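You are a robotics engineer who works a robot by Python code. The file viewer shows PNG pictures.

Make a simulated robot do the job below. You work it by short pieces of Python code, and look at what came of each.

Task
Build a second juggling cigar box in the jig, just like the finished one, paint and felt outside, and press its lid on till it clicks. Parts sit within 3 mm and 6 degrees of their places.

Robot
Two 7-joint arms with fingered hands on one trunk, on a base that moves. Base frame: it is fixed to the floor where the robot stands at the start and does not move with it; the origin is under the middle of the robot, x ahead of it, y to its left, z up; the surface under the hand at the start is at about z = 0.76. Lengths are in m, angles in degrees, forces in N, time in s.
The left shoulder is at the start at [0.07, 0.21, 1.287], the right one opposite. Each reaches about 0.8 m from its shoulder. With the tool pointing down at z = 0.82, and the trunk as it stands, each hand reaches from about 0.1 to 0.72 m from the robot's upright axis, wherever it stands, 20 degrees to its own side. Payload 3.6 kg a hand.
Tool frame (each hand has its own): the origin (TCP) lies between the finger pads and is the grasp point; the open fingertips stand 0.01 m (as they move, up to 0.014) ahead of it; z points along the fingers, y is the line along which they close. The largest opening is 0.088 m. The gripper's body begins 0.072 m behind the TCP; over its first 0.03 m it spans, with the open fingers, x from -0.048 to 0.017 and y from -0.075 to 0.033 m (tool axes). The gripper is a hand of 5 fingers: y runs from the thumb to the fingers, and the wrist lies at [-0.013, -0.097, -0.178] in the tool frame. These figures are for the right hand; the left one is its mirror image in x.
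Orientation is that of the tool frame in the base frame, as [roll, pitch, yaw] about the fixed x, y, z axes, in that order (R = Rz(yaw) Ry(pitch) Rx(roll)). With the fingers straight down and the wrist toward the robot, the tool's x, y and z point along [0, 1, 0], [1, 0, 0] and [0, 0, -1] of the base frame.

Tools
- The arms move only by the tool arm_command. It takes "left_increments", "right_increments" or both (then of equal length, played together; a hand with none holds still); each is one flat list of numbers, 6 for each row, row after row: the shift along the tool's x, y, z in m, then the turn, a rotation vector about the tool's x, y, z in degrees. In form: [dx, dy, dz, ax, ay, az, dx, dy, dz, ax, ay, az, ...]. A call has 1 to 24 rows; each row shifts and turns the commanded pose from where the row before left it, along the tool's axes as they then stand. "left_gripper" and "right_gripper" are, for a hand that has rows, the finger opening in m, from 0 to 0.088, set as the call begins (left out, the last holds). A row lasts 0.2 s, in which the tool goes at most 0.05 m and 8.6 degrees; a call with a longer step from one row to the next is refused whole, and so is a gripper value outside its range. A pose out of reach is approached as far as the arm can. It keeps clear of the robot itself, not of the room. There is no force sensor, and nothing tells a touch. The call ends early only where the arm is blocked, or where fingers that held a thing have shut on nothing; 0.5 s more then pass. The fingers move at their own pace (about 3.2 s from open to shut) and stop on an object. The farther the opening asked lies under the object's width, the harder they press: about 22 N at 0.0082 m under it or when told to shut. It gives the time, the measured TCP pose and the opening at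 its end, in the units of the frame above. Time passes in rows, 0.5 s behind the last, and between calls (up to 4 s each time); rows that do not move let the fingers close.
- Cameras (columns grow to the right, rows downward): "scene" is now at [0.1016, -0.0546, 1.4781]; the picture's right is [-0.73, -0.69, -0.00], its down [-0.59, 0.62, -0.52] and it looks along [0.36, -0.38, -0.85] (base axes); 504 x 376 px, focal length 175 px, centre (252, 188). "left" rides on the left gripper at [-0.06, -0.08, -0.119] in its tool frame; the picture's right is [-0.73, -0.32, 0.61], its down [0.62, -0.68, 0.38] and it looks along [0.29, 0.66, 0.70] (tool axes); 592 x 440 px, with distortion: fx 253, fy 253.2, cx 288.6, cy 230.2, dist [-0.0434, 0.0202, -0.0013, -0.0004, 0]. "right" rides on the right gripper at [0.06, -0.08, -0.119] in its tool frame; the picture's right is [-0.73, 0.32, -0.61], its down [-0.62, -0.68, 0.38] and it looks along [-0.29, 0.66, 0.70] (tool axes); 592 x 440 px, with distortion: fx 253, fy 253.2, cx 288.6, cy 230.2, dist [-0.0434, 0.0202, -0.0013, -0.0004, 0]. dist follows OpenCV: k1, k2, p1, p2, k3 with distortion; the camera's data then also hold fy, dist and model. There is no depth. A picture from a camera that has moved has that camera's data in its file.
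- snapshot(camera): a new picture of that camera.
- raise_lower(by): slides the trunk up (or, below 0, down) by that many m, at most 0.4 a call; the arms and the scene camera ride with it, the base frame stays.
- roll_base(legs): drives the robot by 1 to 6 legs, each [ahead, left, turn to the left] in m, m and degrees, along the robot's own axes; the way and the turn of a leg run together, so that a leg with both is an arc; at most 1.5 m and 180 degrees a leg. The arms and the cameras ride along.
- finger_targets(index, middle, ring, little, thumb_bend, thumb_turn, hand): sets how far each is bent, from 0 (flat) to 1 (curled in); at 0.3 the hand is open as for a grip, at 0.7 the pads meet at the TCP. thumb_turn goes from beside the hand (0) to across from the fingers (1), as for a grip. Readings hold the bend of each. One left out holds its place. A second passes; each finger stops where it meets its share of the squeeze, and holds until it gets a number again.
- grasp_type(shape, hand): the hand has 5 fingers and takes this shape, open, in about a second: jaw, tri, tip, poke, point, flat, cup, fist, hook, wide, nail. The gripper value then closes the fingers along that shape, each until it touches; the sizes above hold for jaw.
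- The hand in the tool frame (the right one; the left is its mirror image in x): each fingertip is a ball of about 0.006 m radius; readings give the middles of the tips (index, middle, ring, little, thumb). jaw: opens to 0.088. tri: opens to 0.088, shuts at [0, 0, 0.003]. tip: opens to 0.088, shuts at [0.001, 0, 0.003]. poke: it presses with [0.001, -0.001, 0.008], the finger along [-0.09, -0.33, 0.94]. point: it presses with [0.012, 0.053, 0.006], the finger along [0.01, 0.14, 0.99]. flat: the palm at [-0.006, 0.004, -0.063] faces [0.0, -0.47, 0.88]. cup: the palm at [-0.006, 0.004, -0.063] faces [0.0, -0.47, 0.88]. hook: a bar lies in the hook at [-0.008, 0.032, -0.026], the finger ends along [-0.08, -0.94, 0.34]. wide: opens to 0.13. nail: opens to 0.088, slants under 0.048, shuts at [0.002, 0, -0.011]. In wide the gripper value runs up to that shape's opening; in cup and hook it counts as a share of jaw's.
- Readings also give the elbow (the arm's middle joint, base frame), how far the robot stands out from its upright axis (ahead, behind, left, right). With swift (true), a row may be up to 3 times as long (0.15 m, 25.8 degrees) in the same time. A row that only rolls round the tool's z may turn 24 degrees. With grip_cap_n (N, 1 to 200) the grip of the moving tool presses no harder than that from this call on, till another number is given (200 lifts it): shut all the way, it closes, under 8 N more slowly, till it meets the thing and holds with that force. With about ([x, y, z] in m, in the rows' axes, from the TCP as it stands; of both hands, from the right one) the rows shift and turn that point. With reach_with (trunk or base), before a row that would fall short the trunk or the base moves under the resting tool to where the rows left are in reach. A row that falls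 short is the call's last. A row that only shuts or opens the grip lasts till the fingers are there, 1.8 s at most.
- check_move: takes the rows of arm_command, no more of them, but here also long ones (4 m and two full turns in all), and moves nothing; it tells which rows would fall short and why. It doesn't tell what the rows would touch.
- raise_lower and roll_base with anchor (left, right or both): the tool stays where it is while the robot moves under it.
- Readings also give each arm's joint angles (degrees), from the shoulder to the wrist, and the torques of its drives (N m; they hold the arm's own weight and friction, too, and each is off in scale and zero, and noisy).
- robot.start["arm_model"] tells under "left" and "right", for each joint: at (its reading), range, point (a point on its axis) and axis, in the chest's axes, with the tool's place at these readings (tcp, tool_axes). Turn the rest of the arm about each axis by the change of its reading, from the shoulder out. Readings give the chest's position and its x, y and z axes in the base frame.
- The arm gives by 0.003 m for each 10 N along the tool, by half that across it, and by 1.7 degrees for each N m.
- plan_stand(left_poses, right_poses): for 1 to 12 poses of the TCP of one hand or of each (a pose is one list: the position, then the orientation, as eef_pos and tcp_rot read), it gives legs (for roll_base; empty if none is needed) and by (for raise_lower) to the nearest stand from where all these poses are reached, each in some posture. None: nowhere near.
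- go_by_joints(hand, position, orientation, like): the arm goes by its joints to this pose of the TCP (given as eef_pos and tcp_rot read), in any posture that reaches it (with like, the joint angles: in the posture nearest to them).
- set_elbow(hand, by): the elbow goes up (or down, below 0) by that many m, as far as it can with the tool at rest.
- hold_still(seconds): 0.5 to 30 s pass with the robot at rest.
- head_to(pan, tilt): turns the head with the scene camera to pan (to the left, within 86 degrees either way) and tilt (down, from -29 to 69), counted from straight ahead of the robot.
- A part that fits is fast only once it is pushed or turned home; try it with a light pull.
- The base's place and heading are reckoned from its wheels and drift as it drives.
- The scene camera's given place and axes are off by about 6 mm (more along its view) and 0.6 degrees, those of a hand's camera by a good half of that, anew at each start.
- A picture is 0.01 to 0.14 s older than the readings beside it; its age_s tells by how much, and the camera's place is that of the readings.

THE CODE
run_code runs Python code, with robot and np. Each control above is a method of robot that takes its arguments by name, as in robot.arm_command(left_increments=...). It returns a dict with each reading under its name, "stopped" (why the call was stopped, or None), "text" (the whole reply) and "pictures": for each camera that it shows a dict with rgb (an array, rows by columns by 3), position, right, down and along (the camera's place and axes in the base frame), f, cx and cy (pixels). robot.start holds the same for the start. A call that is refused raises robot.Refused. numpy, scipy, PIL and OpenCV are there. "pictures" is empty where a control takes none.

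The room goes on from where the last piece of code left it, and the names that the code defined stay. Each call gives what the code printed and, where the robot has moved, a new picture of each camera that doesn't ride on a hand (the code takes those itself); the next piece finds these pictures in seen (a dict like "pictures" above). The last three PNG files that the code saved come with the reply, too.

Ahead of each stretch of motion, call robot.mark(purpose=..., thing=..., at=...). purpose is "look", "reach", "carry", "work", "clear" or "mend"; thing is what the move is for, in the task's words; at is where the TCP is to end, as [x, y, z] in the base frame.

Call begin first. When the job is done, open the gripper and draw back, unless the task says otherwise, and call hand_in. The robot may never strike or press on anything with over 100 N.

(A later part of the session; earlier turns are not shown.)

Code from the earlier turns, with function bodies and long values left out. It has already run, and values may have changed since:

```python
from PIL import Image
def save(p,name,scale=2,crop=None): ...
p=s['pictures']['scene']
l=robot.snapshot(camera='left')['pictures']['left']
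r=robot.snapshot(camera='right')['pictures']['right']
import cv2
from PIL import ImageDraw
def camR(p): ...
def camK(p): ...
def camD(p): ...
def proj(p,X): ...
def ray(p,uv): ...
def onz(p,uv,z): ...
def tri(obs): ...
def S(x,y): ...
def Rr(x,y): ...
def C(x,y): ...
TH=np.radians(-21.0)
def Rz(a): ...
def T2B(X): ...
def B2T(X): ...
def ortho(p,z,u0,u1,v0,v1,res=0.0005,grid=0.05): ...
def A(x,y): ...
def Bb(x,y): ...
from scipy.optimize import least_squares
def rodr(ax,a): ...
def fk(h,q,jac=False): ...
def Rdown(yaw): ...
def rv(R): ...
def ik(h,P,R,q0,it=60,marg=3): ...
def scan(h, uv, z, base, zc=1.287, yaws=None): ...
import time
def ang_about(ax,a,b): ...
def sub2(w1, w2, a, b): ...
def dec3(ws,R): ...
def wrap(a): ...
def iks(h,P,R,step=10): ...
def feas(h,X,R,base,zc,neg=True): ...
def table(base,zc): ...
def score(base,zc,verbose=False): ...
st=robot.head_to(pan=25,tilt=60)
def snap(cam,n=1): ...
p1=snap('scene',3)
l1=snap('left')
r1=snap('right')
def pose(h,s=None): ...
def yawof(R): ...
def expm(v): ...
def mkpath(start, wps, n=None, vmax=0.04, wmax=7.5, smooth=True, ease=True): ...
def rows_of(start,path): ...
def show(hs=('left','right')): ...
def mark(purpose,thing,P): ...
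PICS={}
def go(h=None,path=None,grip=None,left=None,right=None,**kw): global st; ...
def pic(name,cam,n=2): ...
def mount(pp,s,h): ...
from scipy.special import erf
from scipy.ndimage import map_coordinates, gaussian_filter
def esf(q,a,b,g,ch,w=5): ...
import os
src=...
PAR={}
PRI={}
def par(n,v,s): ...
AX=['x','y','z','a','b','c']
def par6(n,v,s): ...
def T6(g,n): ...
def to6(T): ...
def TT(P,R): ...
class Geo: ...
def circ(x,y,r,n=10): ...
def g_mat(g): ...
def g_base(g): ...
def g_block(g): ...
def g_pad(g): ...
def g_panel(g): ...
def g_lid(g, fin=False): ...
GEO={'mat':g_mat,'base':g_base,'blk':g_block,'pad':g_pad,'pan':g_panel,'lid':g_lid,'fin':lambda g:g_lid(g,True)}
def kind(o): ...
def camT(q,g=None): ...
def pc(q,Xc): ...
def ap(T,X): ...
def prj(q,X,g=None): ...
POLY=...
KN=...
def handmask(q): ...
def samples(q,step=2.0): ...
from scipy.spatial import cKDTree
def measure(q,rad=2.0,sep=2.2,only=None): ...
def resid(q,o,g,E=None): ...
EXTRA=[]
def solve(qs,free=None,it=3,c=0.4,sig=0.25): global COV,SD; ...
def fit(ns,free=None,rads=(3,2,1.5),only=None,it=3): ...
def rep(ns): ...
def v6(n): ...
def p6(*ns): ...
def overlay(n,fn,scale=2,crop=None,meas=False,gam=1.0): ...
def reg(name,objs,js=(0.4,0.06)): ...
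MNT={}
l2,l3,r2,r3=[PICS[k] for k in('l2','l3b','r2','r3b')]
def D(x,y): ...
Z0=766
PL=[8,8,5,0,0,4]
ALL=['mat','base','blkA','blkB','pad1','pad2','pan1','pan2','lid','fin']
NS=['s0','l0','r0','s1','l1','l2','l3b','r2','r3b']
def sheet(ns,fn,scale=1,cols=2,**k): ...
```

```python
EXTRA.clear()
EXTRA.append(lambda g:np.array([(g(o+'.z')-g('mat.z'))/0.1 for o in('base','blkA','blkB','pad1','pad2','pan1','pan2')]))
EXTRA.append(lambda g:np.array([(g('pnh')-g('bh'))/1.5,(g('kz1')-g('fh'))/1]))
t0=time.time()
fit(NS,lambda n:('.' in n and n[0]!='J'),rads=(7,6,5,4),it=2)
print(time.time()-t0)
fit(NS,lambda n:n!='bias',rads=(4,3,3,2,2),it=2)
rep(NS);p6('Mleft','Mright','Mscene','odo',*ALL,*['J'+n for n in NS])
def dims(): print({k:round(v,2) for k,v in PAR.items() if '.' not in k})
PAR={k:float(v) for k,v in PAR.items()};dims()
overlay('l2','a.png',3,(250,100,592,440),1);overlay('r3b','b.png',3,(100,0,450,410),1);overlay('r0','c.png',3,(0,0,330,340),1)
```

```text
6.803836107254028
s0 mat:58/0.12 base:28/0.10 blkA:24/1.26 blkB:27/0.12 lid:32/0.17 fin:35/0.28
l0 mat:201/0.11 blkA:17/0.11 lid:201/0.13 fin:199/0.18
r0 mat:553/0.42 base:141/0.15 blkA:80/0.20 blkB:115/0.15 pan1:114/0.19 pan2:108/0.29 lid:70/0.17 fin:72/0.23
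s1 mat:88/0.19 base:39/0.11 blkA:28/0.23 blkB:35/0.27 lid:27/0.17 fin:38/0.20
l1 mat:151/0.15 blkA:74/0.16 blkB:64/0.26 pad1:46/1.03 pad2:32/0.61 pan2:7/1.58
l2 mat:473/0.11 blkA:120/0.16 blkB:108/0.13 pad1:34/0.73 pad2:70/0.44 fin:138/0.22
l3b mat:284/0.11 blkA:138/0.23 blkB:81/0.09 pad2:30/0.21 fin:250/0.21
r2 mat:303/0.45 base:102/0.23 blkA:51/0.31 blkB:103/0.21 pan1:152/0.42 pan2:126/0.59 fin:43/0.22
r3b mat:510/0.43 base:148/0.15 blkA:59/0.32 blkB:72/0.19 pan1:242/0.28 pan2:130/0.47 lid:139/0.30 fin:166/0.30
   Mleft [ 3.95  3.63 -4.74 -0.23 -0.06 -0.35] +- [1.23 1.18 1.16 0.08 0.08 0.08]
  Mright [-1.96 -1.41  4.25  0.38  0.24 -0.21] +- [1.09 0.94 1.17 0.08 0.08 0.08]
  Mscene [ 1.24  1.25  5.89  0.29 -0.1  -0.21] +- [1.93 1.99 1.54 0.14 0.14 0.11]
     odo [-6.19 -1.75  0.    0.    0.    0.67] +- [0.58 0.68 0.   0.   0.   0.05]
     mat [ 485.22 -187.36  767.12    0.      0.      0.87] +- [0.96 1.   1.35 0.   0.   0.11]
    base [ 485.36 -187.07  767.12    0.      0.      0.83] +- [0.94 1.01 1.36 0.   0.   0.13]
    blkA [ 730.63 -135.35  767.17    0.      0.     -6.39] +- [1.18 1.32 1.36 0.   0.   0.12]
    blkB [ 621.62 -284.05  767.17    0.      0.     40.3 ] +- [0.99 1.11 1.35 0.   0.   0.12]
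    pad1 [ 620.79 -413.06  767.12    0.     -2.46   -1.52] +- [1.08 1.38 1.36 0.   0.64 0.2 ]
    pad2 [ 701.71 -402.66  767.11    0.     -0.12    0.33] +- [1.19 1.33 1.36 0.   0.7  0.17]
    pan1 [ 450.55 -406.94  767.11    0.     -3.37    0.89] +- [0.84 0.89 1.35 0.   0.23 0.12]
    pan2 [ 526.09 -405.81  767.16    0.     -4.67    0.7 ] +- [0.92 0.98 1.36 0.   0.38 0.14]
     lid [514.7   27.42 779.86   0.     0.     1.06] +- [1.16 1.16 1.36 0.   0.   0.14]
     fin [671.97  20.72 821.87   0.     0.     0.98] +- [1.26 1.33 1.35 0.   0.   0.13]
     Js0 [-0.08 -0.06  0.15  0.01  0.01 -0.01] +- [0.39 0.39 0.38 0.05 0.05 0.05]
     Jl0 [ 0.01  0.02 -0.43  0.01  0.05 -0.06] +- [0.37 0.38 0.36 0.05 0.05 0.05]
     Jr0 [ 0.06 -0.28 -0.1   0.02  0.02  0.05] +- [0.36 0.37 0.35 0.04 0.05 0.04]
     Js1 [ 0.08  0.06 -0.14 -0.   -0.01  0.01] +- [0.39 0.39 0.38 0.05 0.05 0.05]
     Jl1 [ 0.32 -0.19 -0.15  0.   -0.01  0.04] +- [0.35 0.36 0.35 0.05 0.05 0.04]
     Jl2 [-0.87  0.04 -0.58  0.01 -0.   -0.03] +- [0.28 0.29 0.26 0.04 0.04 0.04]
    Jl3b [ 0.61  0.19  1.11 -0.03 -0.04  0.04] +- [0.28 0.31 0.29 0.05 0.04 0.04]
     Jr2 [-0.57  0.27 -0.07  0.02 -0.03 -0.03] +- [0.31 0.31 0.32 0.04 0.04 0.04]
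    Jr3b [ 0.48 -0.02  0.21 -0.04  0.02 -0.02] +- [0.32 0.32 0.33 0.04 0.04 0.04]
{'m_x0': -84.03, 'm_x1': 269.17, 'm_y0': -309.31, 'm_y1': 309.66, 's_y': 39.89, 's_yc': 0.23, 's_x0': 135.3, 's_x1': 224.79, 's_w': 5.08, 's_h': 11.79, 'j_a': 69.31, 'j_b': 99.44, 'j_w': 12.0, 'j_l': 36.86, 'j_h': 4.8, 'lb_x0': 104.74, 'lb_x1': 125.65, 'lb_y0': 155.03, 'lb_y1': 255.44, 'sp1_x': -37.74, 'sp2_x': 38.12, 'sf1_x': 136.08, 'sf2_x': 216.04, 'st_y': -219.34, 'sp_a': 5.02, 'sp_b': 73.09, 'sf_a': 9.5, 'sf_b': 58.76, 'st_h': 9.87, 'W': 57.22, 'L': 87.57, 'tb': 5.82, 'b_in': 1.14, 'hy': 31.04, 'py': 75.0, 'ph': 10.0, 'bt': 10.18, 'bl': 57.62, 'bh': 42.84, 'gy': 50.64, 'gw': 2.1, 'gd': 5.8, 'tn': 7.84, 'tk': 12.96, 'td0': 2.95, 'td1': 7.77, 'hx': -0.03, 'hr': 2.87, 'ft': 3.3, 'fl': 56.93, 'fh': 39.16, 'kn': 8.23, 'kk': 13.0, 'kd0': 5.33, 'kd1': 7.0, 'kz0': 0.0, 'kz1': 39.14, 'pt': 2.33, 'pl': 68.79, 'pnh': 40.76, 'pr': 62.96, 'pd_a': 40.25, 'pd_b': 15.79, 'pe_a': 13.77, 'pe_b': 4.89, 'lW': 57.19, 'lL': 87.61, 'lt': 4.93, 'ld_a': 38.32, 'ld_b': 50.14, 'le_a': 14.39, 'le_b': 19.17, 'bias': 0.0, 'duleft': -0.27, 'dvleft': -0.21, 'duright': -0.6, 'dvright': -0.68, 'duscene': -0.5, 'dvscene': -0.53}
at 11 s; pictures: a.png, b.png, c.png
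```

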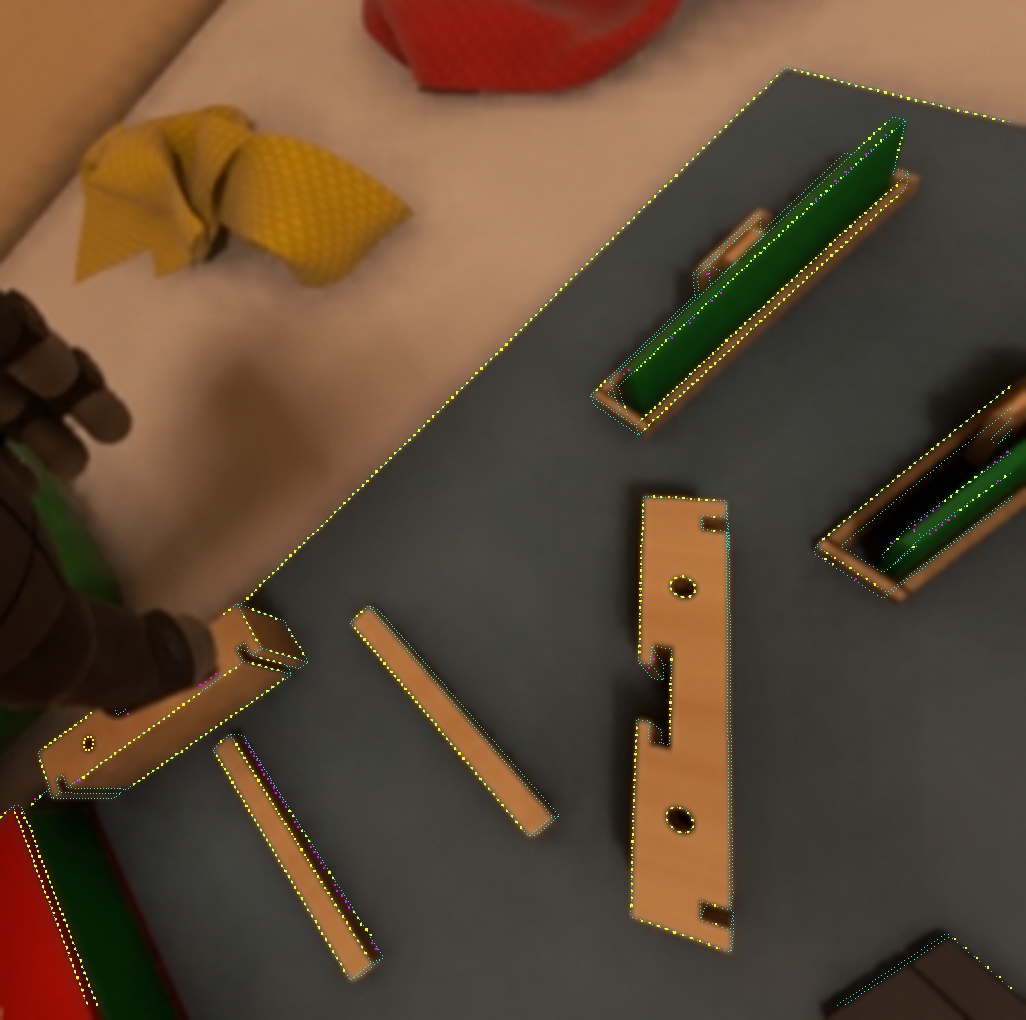

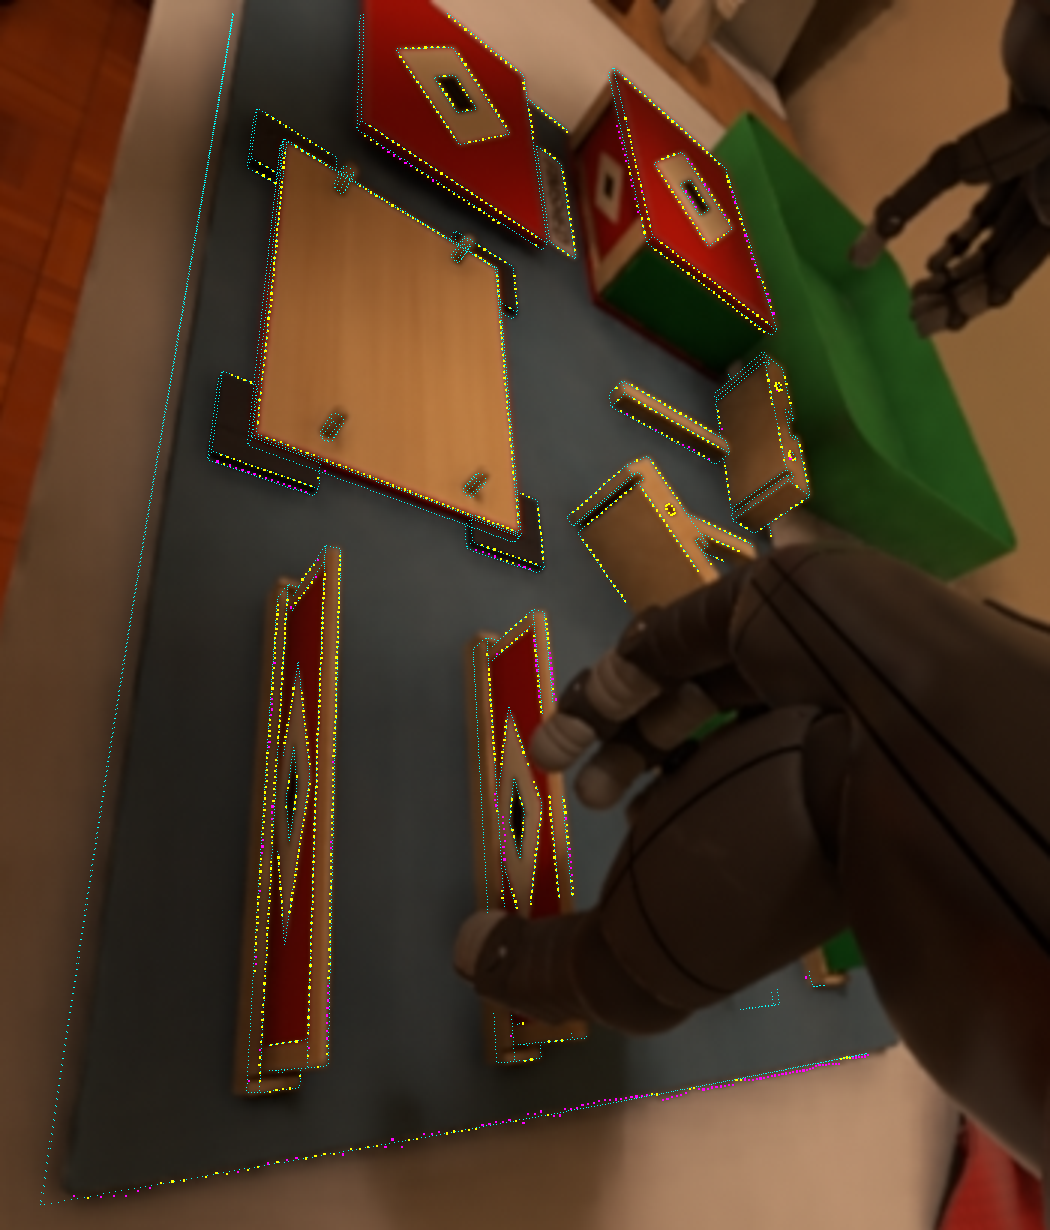

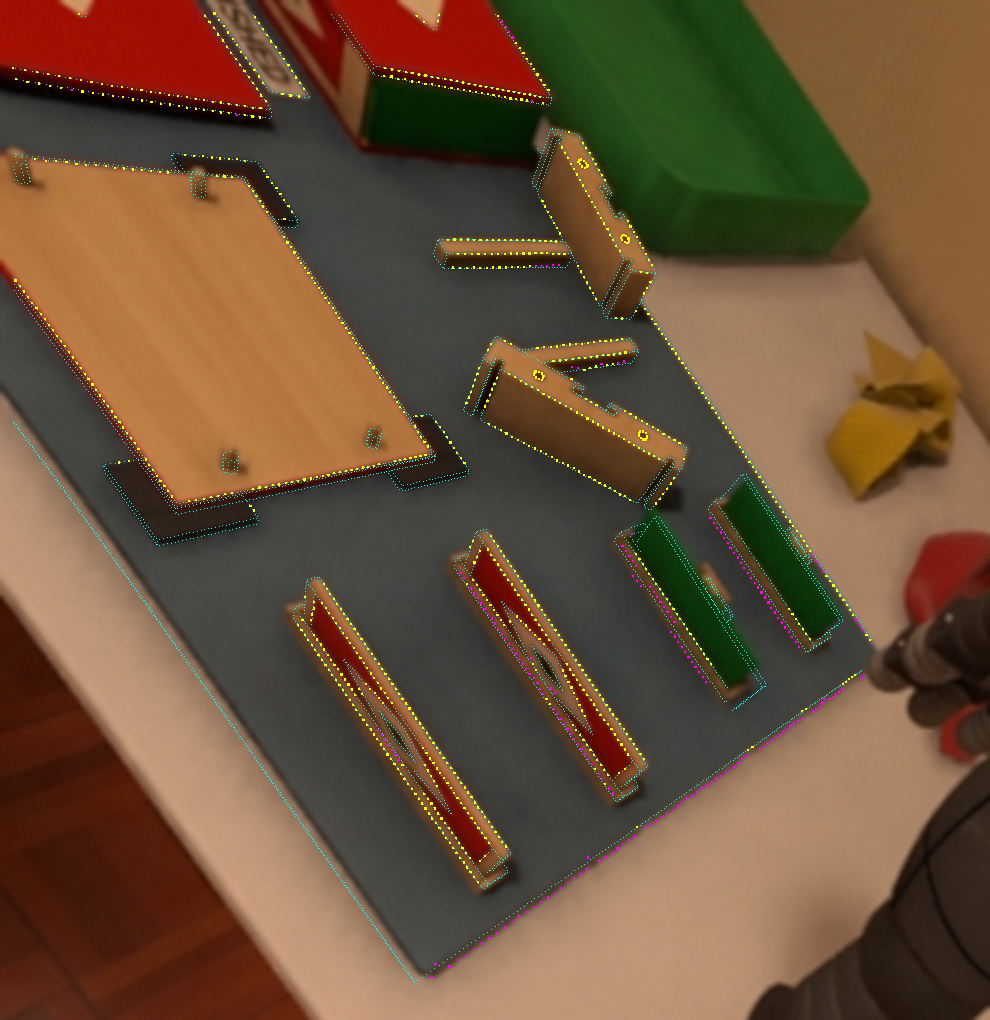

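```python
src2=r'''
SIGS=(0.72,1.25,1.25)
def measure2(q,rad=None,only=None):
    if 'ycc' not in q: measure(q,2,only=only)
    S_=samples(q);out={}
    if not S_: q['obs']={};return
    dn=samples(q,0.8)
    allu=np.concatenate([s['uv'] for s in dn.values()]);alld=np.concatenate([s['d'] for s in dn.values()]);allid=np.concatenate([s['ei']+1000*q['objs'].index(o) for o,s in dn.items()]);tree=cKDTree(allu)
    ss=np.arange(-3.5,3.51,0.5);win=np.exp(-.5*(ss/2.2)**2);K=4
    for o,s in S_.items():
        if (only and o not in only) or o in q.get('skip',[]): continue
        k=s['w']>0
        if k.sum()<3: continue
        s={a:b[k] for a,b in s.items()};N=len(s['t']);pos=np.full((N,K),50.);pos[:,0]=0;ok=np.ones(N,bool);ex=np.zeros(N);oi=1000*q['objs'].index(o)
        for i,nb in enumerate(tree.query_ball_point(s['uv'],4.5)):
            nb=np.array(nb,int);nb=nb[allid[nb]!=s['ei'][i]+oi]
            if not len(nb): continue
            dd=allu[nb]-s['uv'][i];a=dd@s['d'][i];b=dd@s['n'][i];cs=abs(alld[nb]@s['d'][i])
            if s['w'][i]!=1.01 and ((cs<0.8)&(abs(a)<1.6)&(abs(b)<2.0)).any(): ok[i]=False;continue
            m=(abs(a)<0.55)&(cs>0.6);cur=[0.]
            for v in sorted(b[m],key=abs):
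                dm=min(abs(v-c_) for c_ in cur)
                if dm>0.45 and len(cur)<K: cur.append(v)
                elif abs(v)<=0.45 and s['w'][i]!=1.01: ex[i]=max(ex[i],abs(v)*.7)
            pos[i,:len(cur)]=cur
        Pn=s['uv'][:,None,None,:]+ss[None,:,None,None]*s['n'][:,None,None,:]+np.array([-.7,0,.7])[None,None,:,None]*s['d'][:,None,None,:]
        pr=[map_coordinates(c,[Pn[...,1],Pn[...,0]],order=3,prefilter=False,mode='nearest').mean(2) for c in q['ycc']]
        de=np.zeros(N);reg_=np.diag([1e-6,1e-4]+[3e-3]*(K-1));sg=q.get('sigs',SIGS)
        for it in range(5):
            num=np.zeros(N);den=np.zeros(N);mis=np.zeros(N);own=np.zeros(N);tot=np.zeros(N)
            for ch,cw in enumerate((1,.6,.6)):
                z=(ss[None,:,None]-pos[:,None,:]-de[:,None,None])/sg[ch]
                A=np.concatenate([np.ones((N,len(ss),1)),.5+.5*erf(z/1.41421)],2)*win[None,:,None]
                Ai=np.linalg.inv(A.transpose(0,2,1)@A+reg_)@A.transpose(0,2,1)
                y=(pr[ch]*win)[...,None];c_=Ai@y;r_=(y-A@c_)[...,0]
                dI=-(np.exp(-.5*z*z)/2.5066/sg[ch]*win[None,:,None])@c_[:,1:];dI=(dI-A@(Ai@dI))[...,0]
                num+=cw*(dI*r_).sum(1);den+=cw*(dI*dI).sum(1);mis+=cw*(r_*r_).sum(1)
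                own+=cw*c_[:,1,0]**2;tot+=cw*(c_[:,1:,0]**2*np.exp(-(pos/2.2)**2)).sum(1)
                if ch==0: con=c_[:,1,0]/(2*pr[0][:,7]+1)
            de=np.clip(de+np.clip(num/(den+1e-3),-.5,.5),-2,2)
        sd=np.sqrt((1.5**2+mis/3)/(den+1e-6)+0.15**2+ex**2)
        ok&=(abs(de)<1.9)&(sd<1.0)&(own>0.1*tot)
        s['m']=s['uv']+de[:,None]*s['n'];s['w']=s['w']*0.2/sd;s['con']=np.clip(con,-1,1)
        if ok.sum()<3: continue
        s={a:b[ok] for a,b in s.items()}
        cnt=np.bincount(s['ei'])[s['ei']];s['w']=s['w']/np.sqrt(1+cnt/8.)*q.get('wt',1)
        out[o]=s
    q['obs']=out
def fit2(ns,free=None,n=3,only=None):
    qs=[PICS[k] for k in ns]
    for _ in range(n):
        for q in qs: measure2(q,only=only)
        solve(qs,free,it=2,c=0.35)
_gm=g_mat
def g_mat2(g):
    G=_gm(g);G.E=[e[:-1]+((0 if i in(0,9) else e[-1]*.5) if i<12 else e[-1],) for i,e in enumerate(G.E)];return G
GEO['mat']=g_mat2
def dims(): print({k:round(float(v),2) for k,v in PAR.items() if '.' not in k})
def set6(n,v):
    for k,a in zip(AX,v): PAR[n+'.'+k]=float(a);PRI[n+'.'+k]=(float(a),PRI[n+'.'+k][1])
'''
open('ba2.py','w').write(src2);exec(src2)
for k,v,s in [('m_x0',-80,1),('sp_a',7,1),('sp_b',75,2),('sf_a',10.3,1),('sf_b',60,2),('ft',4,1),('fl',55.5,2),('fh',42.5,2),('kz1',42.5,2),('kn',7,1),('kk',12.4,1),('kd0',4,1),('kd1',7,1),('pt',2,.5),('pnh',42.5,2),('pd_a',36,3),('pd_b',14,2),('lt',6,.5),('gy',51,1),('gw',2.4,.5)]: par(k,v,s)
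Tm=T6(PAR.get,'mat')
def matpt(x,y,z=0): return ap(T6(PAR.get,'mat'),np.array([x,y,z])/1000)[0]*1000
for k,x in(('pad1',134.5),('pad2',214.5),('pan1',-38),('pan2',38)): set6(k,[*matpt(x,-219.5),0,0,0.85])
for c in('left','right'): par('du'+c,-.5,.4);par('dv'+c,-.5,.4)
for n in('s0','s1'): PICS[n]['wt']=0.6
t0=time.time()
fit2(NS,lambda n:n!='bias',8);print(time.time()-t0)
rep(NS);p6('Mleft','Mright','Mscene','odo',*ALL,*['J'+n for n in NS]);dims()
overlay('l2','a.png',4,(300,100,592,440),1);overlay('r3b','b.png',4,(150,0,400,380),1);overlay('r0','c.png',4,(0,0,300,310),1)
```

```text
29.113762617111206
s0 mat:168/0.27 base:33/0.38 blkA:27/0.09 blkB:32/0.24 pad1:7/0.05 pad2:7/0.06 pan1:27/0.63 pan2:30/0.69 lid:78/0.40 fin:68/0.60
l0 mat:204/0.09 blkA:24/0.18 lid:205/0.17 fin:302/0.22
r0 mat:640/0.20 base:138/0.16 blkA:114/0.14 blkB:143/0.14 pad1:64/0.55 pad2:49/0.68 pan1:130/0.48 pan2:111/0.50 lid:69/0.15 fin:84/0.16
s1 mat:199/0.26 base:41/0.33 blkA:31/0.21 blkB:35/0.17 pad1:14/0.35 pad2:14/0.15 pan1:40/0.73 pan2:33/0.62 lid:97/0.27 fin:66/0.43
l1 mat:315/0.23 blkA:96/0.17 blkB:76/0.18 pad1:82/0.36 pad2:62/0.37 pan2:14/0.19
l2 mat:553/0.08 blkA:140/0.11 blkB:236/0.23 pad1:63/0.47 pad2:129/0.42 fin:137/0.18
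l3b mat:418/0.10 blkA:182/0.17 blkB:83/0.17 pad2:32/0.40 fin:252/0.15
r2 mat:466/0.28 base:90/0.23 blkA:92/0.12 blkB:141/0.16 pad1:53/0.26 pad2:44/0.29 pan1:122/0.55 pan2:103/0.67 fin:45/0.28
r3b mat:541/0.24 base:143/0.20 blkA:109/0.13 blkB:92/0.16 pan1:209/0.34 pan2:125/0.87 lid:185/0.29 fin:181/0.33
   Mleft [ 4.7   2.7  -4.64 -0.24  0.05 -0.2 ] +- [1.23 1.19 1.16 0.08 0.07 0.09]
  Mright [-1.72 -1.5   4.66  0.37  0.12 -0.13] +- [1.08 0.94 1.17 0.08 0.08 0.08]
  Mscene [-0.21 -0.93  6.05  0.1   0.07  0.01] +- [3.04 2.9  1.92 0.21 0.22 0.11]
     odo [-5.42 -0.9   0.    0.    0.    0.61] +- [0.58 0.68 0.   0.   0.   0.05]
     mat [ 485.3  -187.61  767.62    0.      0.      0.71] +- [0.93 1.02 1.35 0.   0.   0.11]
    base [ 485.67 -187.16  767.63    0.      0.      0.72] +- [0.96 1.1  1.36 0.   0.   0.16]
    blkA [ 730.3  -136.69  767.65    0.      0.     -6.54] +- [1.17 1.34 1.36 0.   0.   0.11]
    blkB [ 621.29 -284.82  767.62    0.      0.     40.14] +- [0.99 1.14 1.36 0.   0.   0.11]
    pad1 [ 623.58 -403.74  767.59    0.      0.27    0.9 ] +- [1.01 1.14 1.36 0.   0.31 0.15]
    pad2 [ 702.18 -403.1   767.63    0.      3.22    0.62] +- [1.11 1.24 1.36 0.   0.56 0.17]
    pan1 [ 451.23 -407.08  767.68    0.      0.4     0.5 ] +- [0.85 0.92 1.36 0.   0.27 0.14]
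    pan2 [ 529.14 -405.99  767.63    0.     -3.36    0.01] +- [0.92 1.01 1.36 0.   0.38 0.19]
     lid [515.23  26.49 780.29   0.     0.     0.96] +- [1.17 1.19 1.36 0.   0.   0.14]
     fin [672.26  19.31 822.     0.     0.     0.73] +- [1.26 1.36 1.35 0.   0.   0.12]
     Js0 [ 0.03 -0.07  0.04  0.02  0.02  0.  ] +- [0.39 0.39 0.39 0.05 0.05 0.06]
     Jl0 [ 0.   -0.1  -0.5   0.02  0.07 -0.08] +- [0.37 0.38 0.36 0.05 0.05 0.05]
     Jr0 [-0.17 -0.31  0.09 -0.01  0.04  0.  ] +- [0.36 0.37 0.34 0.04 0.04 0.04]
     Js1 [-0.03  0.06 -0.03 -0.02 -0.02 -0.  ] +- [0.39 0.39 0.39 0.05 0.05 0.06]
     Jl1 [ 0.15 -0.08 -0.41  0.01  0.03  0.05] +- [0.34 0.35 0.34 0.05 0.04 0.04]
     Jl2 [-0.69  0.03 -0.33 -0.01 -0.04 -0.01] +- [0.28 0.28 0.26 0.04 0.04 0.04]
    Jl3b [ 0.62  0.2   1.19 -0.03 -0.06  0.04] +- [0.28 0.31 0.29 0.05 0.04 0.04]
     Jr2 [-0.02  0.47 -0.38  0.04 -0.09 -0.05] +- [0.3  0.3  0.3  0.04 0.04 0.04]
    Jr3b [ 0.16 -0.19  0.33 -0.03  0.05  0.05] +- [0.32 0.32 0.32 0.04 0.04 0.04]
{'m_x0': -80.0, 'm_x1': 268.34, 'm_y0': -311.0, 'm_y1': 308.97, 's_y': 39.85, 's_yc': -0.03, 's_x0': 134.51, 's_x1': 224.21, 's_w': 5.01, 's_h': 11.37, 'j_a': 69.21, 'j_b': 99.18, 'j_w': 12.57, 'j_l': 36.51, 'j_h': 4.48, 'lb_x0': 104.32, 'lb_x1': 125.12, 'lb_y0': 154.56, 'lb_y1': 254.7, 'sp1_x': -37.08, 'sp2_x': 37.66, 'sf1_x': 135.67, 'sf2_x': 215.3, 'st_y': -219.92, 'sp_a': 8.68, 'sp_b': 75.75, 'sf_a': 9.52, 'sf_b': 59.57, 'st_h': 10.42, 'W': 56.81, 'L': 87.06, 'tb': 5.67, 'b_in': 1.2, 'hy': 30.92, 'py': 75.0, 'ph': 10.0, 'bt': 10.14, 'bl': 57.49, 'bh': 42.46, 'gy': 50.47, 'gw': 2.09, 'gd': 6.09, 'tn': 7.98, 'tk': 13.75, 'td0': 3.45, 'td1': 7.75, 'hx': -0.01, 'hr': 2.81, 'ft': 3.59, 'fl': 53.86, 'fh': 38.49, 'kn': 7.48, 'kk': 11.77, 'kd0': 4.44, 'kd1': 6.52, 'kz0': 0.0, 'kz1': 38.6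, 'pt': 2.22, 'pl': 68.36, 'pnh': 42.77, 'pr': 62.27, 'pd_a': 28.96, 'pd_b': 13.65, 'pe_a': 22.71, 'pe_b': 5.55, 'lW': 56.79, 'lL': 87.41, 'lt': 5.76, 'ld_a': 38.16, 'ld_b': 50.03, 'le_a': 14.37, 'le_b': 19.21, 'bias': 0.0, 'duleft': -0.32, 'dvleft': -0.38, 'duright': -0.9, 'dvright': -1.0, 'duscene': -0.45, 'dvscene': -0.5}
at 11 s; pictures: a.png, b.png, c.png
```

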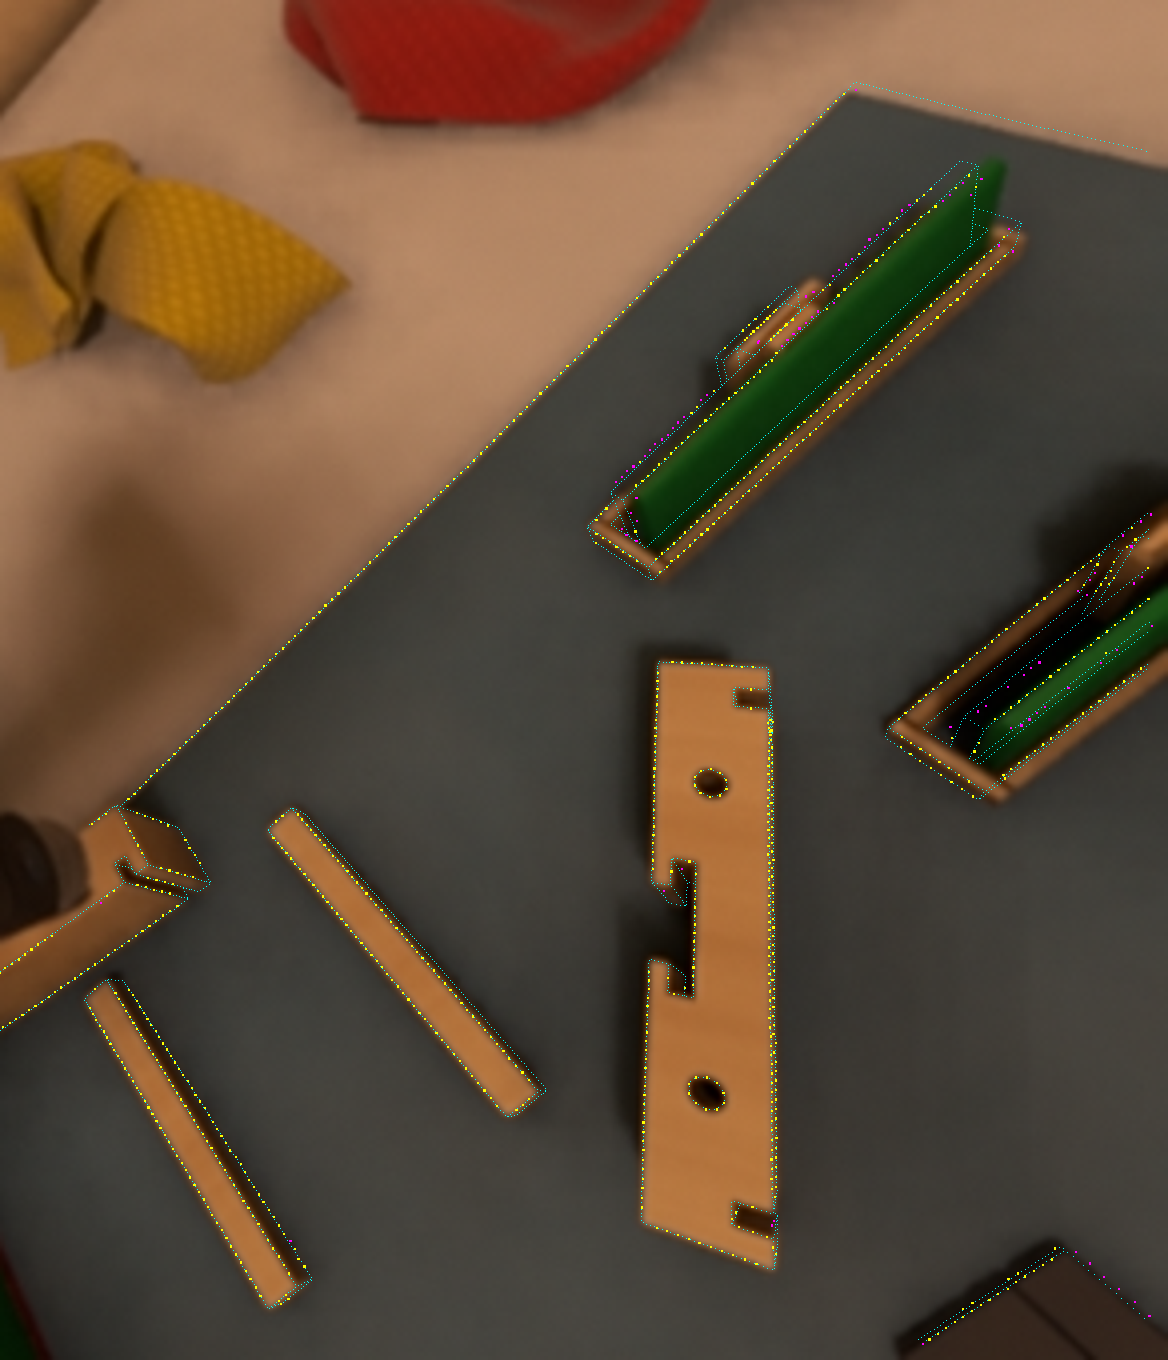

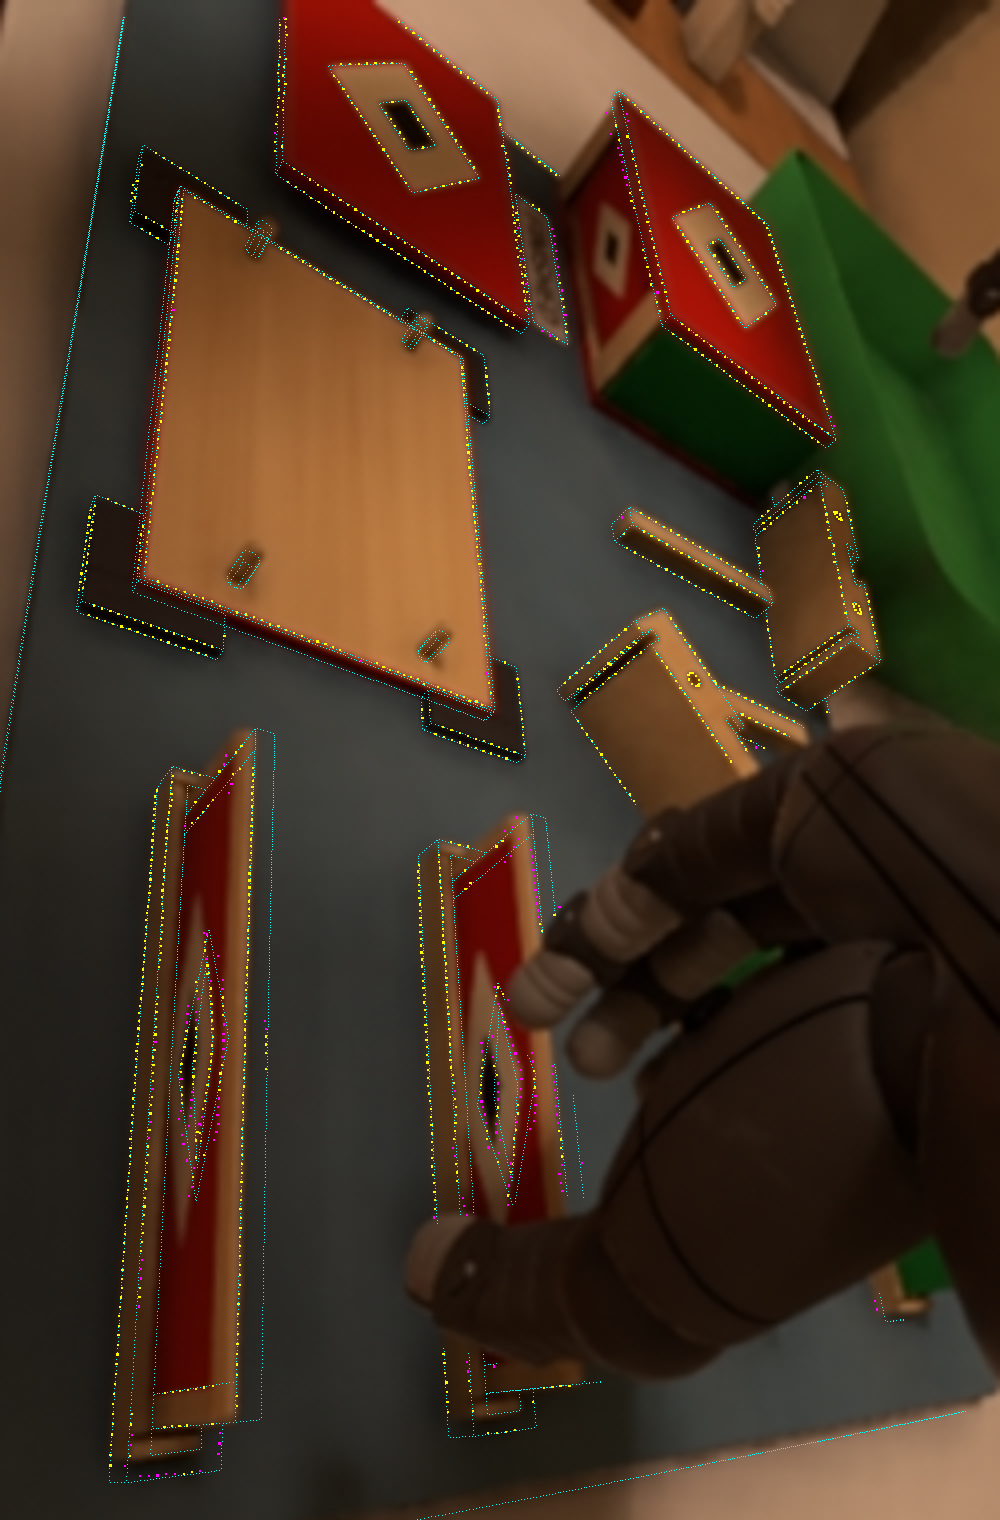

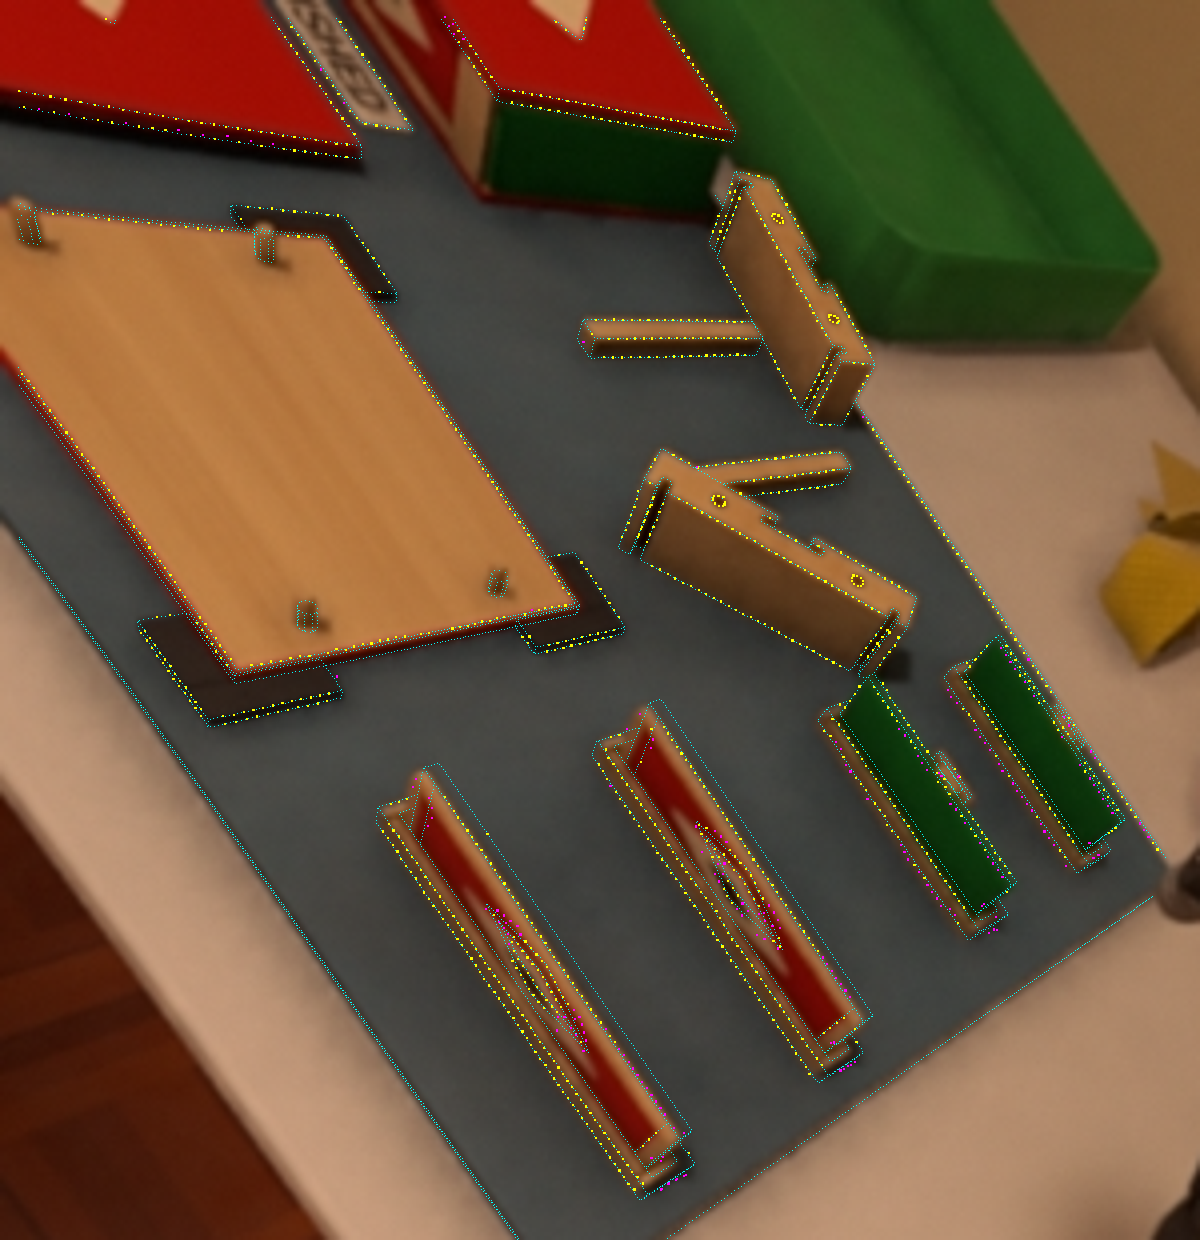

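```python
def trib(obs,X0=(0.55,-0.3,0.8)):
    o=least_squares(lambda X:np.concatenate([prj(PICS[n],X)[0]-uv for n,uv in obs]),X0);return o.x*1000,np.round(o.fun,1)
def onzb(n,uv,z,X0=None):
    q=PICS[n];T=camT(q);nn=cv2.undistortPointsIter(np.array([[uv]],float)-[PAR['du'+q['cam']],PAR['dv'+q['cam']]],camK(q),camD(q),None,None,(3,50,1e-9))[0,0]
    d=T[:3,:3]@np.r_[nn,1];return (T[:3,3]+d*(z/1000-T[2,3])/d[2])*1000
def Z(x0,y0,s): return lambda x,y:np.array([x0+(x+.5)/s-.5,y0+(y+.5)/s-.5])
a=Z(300,100,4);b=Z(150,0,4);c=Z(0,0,4)
def inm(X): return ap(np.linalg.inv(T6(PAR.get,'mat')),np.array(X)/1000)[0]*1000
for n,ob in [('pad2 TR back',[('l2',a(996,157)),('r0',c(1120,820))]),('pad2 TL back',[('l2',a(626,497)),('r0',c(1000,637))]),
 ('pan1 TL back',[('r3b',b(254,731)),('r0',c(427,770))]),('pan1 TR back',[('r3b',b(236,1420)),('r0',c(681,1137))]),
 ('pan2 TL back',[('r3b',b(529,815)),('r0',c(650,706))]),('pan2 TR back',[('r3b',b(582,1382)),('r0',c(865,1018))]),
 ('stand1 NR top',[('r3b',b(128,1458)),('r0',c(643,1187))]),('standf2 NR top',[('l2',a(1026,238)),('r0',c(1083,868))]),('standf2 NL top',[('l2',a(660,576)),('r0',c(947,674))])]:
    X,e=trib(ob);print(n,inm(X),e)
```

```text
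pad2 TR back [ 209.4846 -271.9117   42.8045] [0.1 0.3 0.7 0. ]
pad2 TL back [ 212.5676 -165.2647   39.9881] [-0.  -0.2 -0.4 -0.1]
pan1 TL back [ -38.8502 -152.1324   43.5311] [ 0.3  0.1 -0.4  0.2]
pan1 TR back [ -36.2274 -287.038    36.4454] [ 0.1 -0.1 -0.   0.2]
pan2 TL back [  35.6773 -152.0468   43.624 ] [ 0.2  0.2 -0.3 -0.1]
pan2 TR back [  40.5497 -286.6956   35.7808] [ 0.  -0.3  0.2  0.5]
stand1 NR top [ -40.8939 -292.1399   -5.4695] [-0.1  0.   0.1 -0.1]
standf2 NR top [ 203.764  -278.5774    6.5628] [-0.  -0.2 -0.5 -0. ]
standf2 NL top [ 203.6168 -161.3156    5.5459] [0. 0. 0. 0.]
at 11 s; pictures: none, as the robot has not moved
```

```python
for k,v,s in [('m_y0',-309,1),('sp1_x',-40,1),('sp2_x',35,1),('sf1_x',133,1),('sf2_x',213,1),('st_y',-219.3,1),('st_h',8,1),('sp_a',6.7,1),('sp_b',73.5,1),('sf_a',10.2,1),('sf_b',59.5,1),('ft',4,.5),('fl',54.5,1),('fh',41.8,.7),('kz1',41.8,1),('kn',7,.5),('kk',13,.5),('kd0',4,.5),('kd1',7,.5),('pt',1.8,.5),('pnh',42,.7),('pd_a',39,2),('pd_b',14,2),('pe_a',14,1),('pe_b',5.3,1)]: par(k,v,s)
for k,x in(('pad1',131.4),('pad2',211.3),('pan1',-40),('pan2',35)): set6(k,[*matpt(x,-219.3),0,0,0.72])
for n in('s0','s1'): PICS[n]['sigs']=(0.5,1.0,1.0);PICS[n]['skip']=['pan1','pan2','pad1','pad2']
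fit2(NS,lambda n:n!='bias',8)
rep(NS);p6('Mleft','Mright','Mscene','odo',*ALL,*['J'+n for n in NS]);dims()
overlay('l2','a.png',6,(430,120,592,320),1);overlay('r3b','b.png',6,(165,170,320,380),1);overlay('l1','c.png',6,(330,295,470,440),1)
```

```text
s0 mat:165/0.19 base:32/0.27 blkA:27/0.12 blkB:33/0.15 lid:75/0.28 fin:70/0.50
l0 mat:204/0.09 blkA:25/0.24 lid:205/0.17 fin:302/0.22
r0 mat:600/0.21 base:138/0.17 blkA:115/0.14 blkB:142/0.15 pad1:63/0.36 pad2:44/0.41 pan1:184/0.16 pan2:156/0.24 lid:70/0.13 fin:85/0.19
s1 mat:197/0.23 base:41/0.21 blkA:33/0.16 blkB:35/0.13 lid:95/0.25 fin:83/0.35
l1 mat:323/0.19 blkA:95/0.17 blkB:76/0.21 pad1:77/0.14 pad2:66/0.31 pan2:8/0.23
l2 mat:554/0.08 blkA:140/0.11 blkB:237/0.22 pad1:56/0.24 pad2:144/0.28 fin:137/0.18
l3b mat:420/0.11 blkA:175/0.18 blkB:83/0.15 pad2:35/0.57 fin:251/0.15
r2 mat:408/0.34 base:97/0.25 blkA:93/0.11 blkB:144/0.17 pad1:54/0.22 pad2:42/0.22 pan1:192/0.25 pan2:167/0.29 fin:45/0.31
r3b mat:511/0.31 base:145/0.22 blkA:109/0.11 blkB:94/0.15 pan1:305/0.36 pan2:164/0.38 lid:185/0.26 fin:182/0.36
   Mleft [ 4.2   3.25 -4.48 -0.27  0.   -0.25] +- [1.2  1.17 1.15 0.08 0.07 0.08]
  Mright [-1.43 -1.59  3.31  0.24  0.17 -0.15] +- [1.06 0.93 1.17 0.08 0.07 0.08]
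  Mscene [ 1.05  0.84  6.84  0.24 -0.07 -0.04] +- [2.76 2.77 1.78 0.2  0.2  0.11]
     odo [-5.85 -1.79  0.    0.    0.    0.67] +- [0.58 0.67 0.   0.   0.   0.05]
     mat [ 485.02 -187.25  767.71    0.      0.      0.76] +- [0.91 0.99 1.35 0.   0.   0.11]
    base [ 485.24 -187.12  767.72    0.      0.      0.74] +- [0.93 1.07 1.35 0.   0.   0.16]
    blkA [ 730.3  -136.09  767.75    0.      0.     -6.49] +- [1.12 1.31 1.35 0.   0.   0.11]
    blkB [ 621.4 -284.3  767.7    0.     0.    40.2] +- [0.95 1.12 1.35 0.   0.   0.11]
    pad1 [ 619.11 -405.04  767.73    0.      1.63    0.94] +- [0.98 1.11 1.35 0.   0.45 0.14]
    pad2 [ 700.39 -403.83  767.68    0.     -0.57    0.37] +- [1.02 1.22 1.35 0.   0.36 0.13]
    pan1 [ 449.6  -407.35  767.71    0.     -2.84    0.78] +- [0.82 0.91 1.35 0.   0.2  0.11]
    pan2 [ 524.9  -406.27  767.74    0.     -3.84    0.64] +- [0.88 0.99 1.35 0.   0.3  0.13]
     lid [514.86  26.85 780.32   0.     0.     1.01] +- [1.15 1.15 1.36 0.   0.   0.14]
     fin [672.05  19.87 822.07   0.     0.     0.8 ] +- [1.22 1.31 1.35 0.   0.   0.12]
     Js0 [-0.02 -0.06  0.06  0.02  0.   -0.  ] +- [0.39 0.39 0.39 0.05 0.05 0.05]
     Jl0 [-0.22 -0.14 -0.64  0.04  0.07 -0.07] +- [0.37 0.38 0.36 0.05 0.05 0.05]
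     Jr0 [ 0.08 -0.31 -0.09  0.01  0.04  0.01] +- [0.36 0.37 0.34 0.04 0.04 0.04]
     Js1 [ 0.02  0.07 -0.05 -0.02 -0.    0.  ] +- [0.39 0.39 0.39 0.05 0.05 0.05]
     Jl1 [ 0.29  0.15  0.03  0.   -0.    0.04] +- [0.34 0.35 0.34 0.05 0.05 0.04]
     Jl2 [-0.67 -0.11 -0.44 -0.03 -0.02 -0.  ] +- [0.27 0.28 0.25 0.04 0.04 0.04]
    Jl3b [ 0.67  0.16  1.01 -0.02 -0.05  0.03] +- [0.28 0.31 0.28 0.05 0.04 0.04]
     Jr2 [-0.51  0.4  -0.03  0.04 -0.04 -0.04] +- [0.3  0.3  0.3  0.04 0.04 0.04]
    Jr3b [ 0.41 -0.12  0.15 -0.04  0.01  0.03] +- [0.31 0.32 0.32 0.04 0.04 0.04]
{'m_x0': -80.0, 'm_x1': 268.74, 'm_y0': -309.0, 'm_y1': 308.96, 's_y': 39.85, 's_yc': -0.01, 's_x0': 134.79, 's_x1': 224.54, 's_w': 5.01, 's_h': 11.38, 'j_a': 69.45, 'j_b': 99.29, 'j_w': 12.5, 'j_l': 36.61, 'j_h': 4.39, 'lb_x0': 104.49, 'lb_x1': 125.3, 'lb_y0': 154.58, 'lb_y1': 254.71, 'sp1_x': -39.17, 'sp2_x': 36.53, 'sf1_x': 133.15, 'sf2_x': 213.08, 'st_y': -219.65, 'sp_a': 6.3, 'sp_b': 73.43, 'sf_a': 9.74, 'sf_b': 59.06, 'st_h': 8.78, 'W': 56.91, 'L': 87.07, 'tb': 5.81, 'b_in': 1.19, 'hy': 30.94, 'py': 75.0, 'ph': 10.0, 'bt': 10.13, 'bl': 57.52, 'bh': 42.49, 'gy': 50.52, 'gw': 2.08, 'gd': 6.06, 'tn': 7.98, 'tk': 13.82, 'td0': 3.47, 'td1': 7.76, 'hx': -0.03, 'hr': 2.82, 'ft': 3.51, 'fl': 53.67, 'fh': 41.28, 'kn': 6.74, 'kk': 13.81, 'kd0': 4.02, 'kd1': 7.63, 'kz0': 0.0, 'kz1': 41.9, 'pt': 2.25, 'pl': 68.91, 'pnh': 41.5, 'pr': 62.99, 'pd_a': 40.16, 'pd_b': 15.34, 'pe_a': 13.63, 'pe_b': 4.79, 'lW': 56.85, 'lL': 87.4, 'lt': 5.74, 'ld_a': 38.21, 'ld_b': 50.03, 'le_a': 14.39, 'le_b': 19.21, 'bias': 0.0, 'duleft': -0.43, 'dvleft': -0.18, 'duright': -0.54, 'dvright': -0.35, 'duscene': -0.49, 'dvscene': -0.51}
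at 11 s; pictures: a.png, b.png, c.png
```

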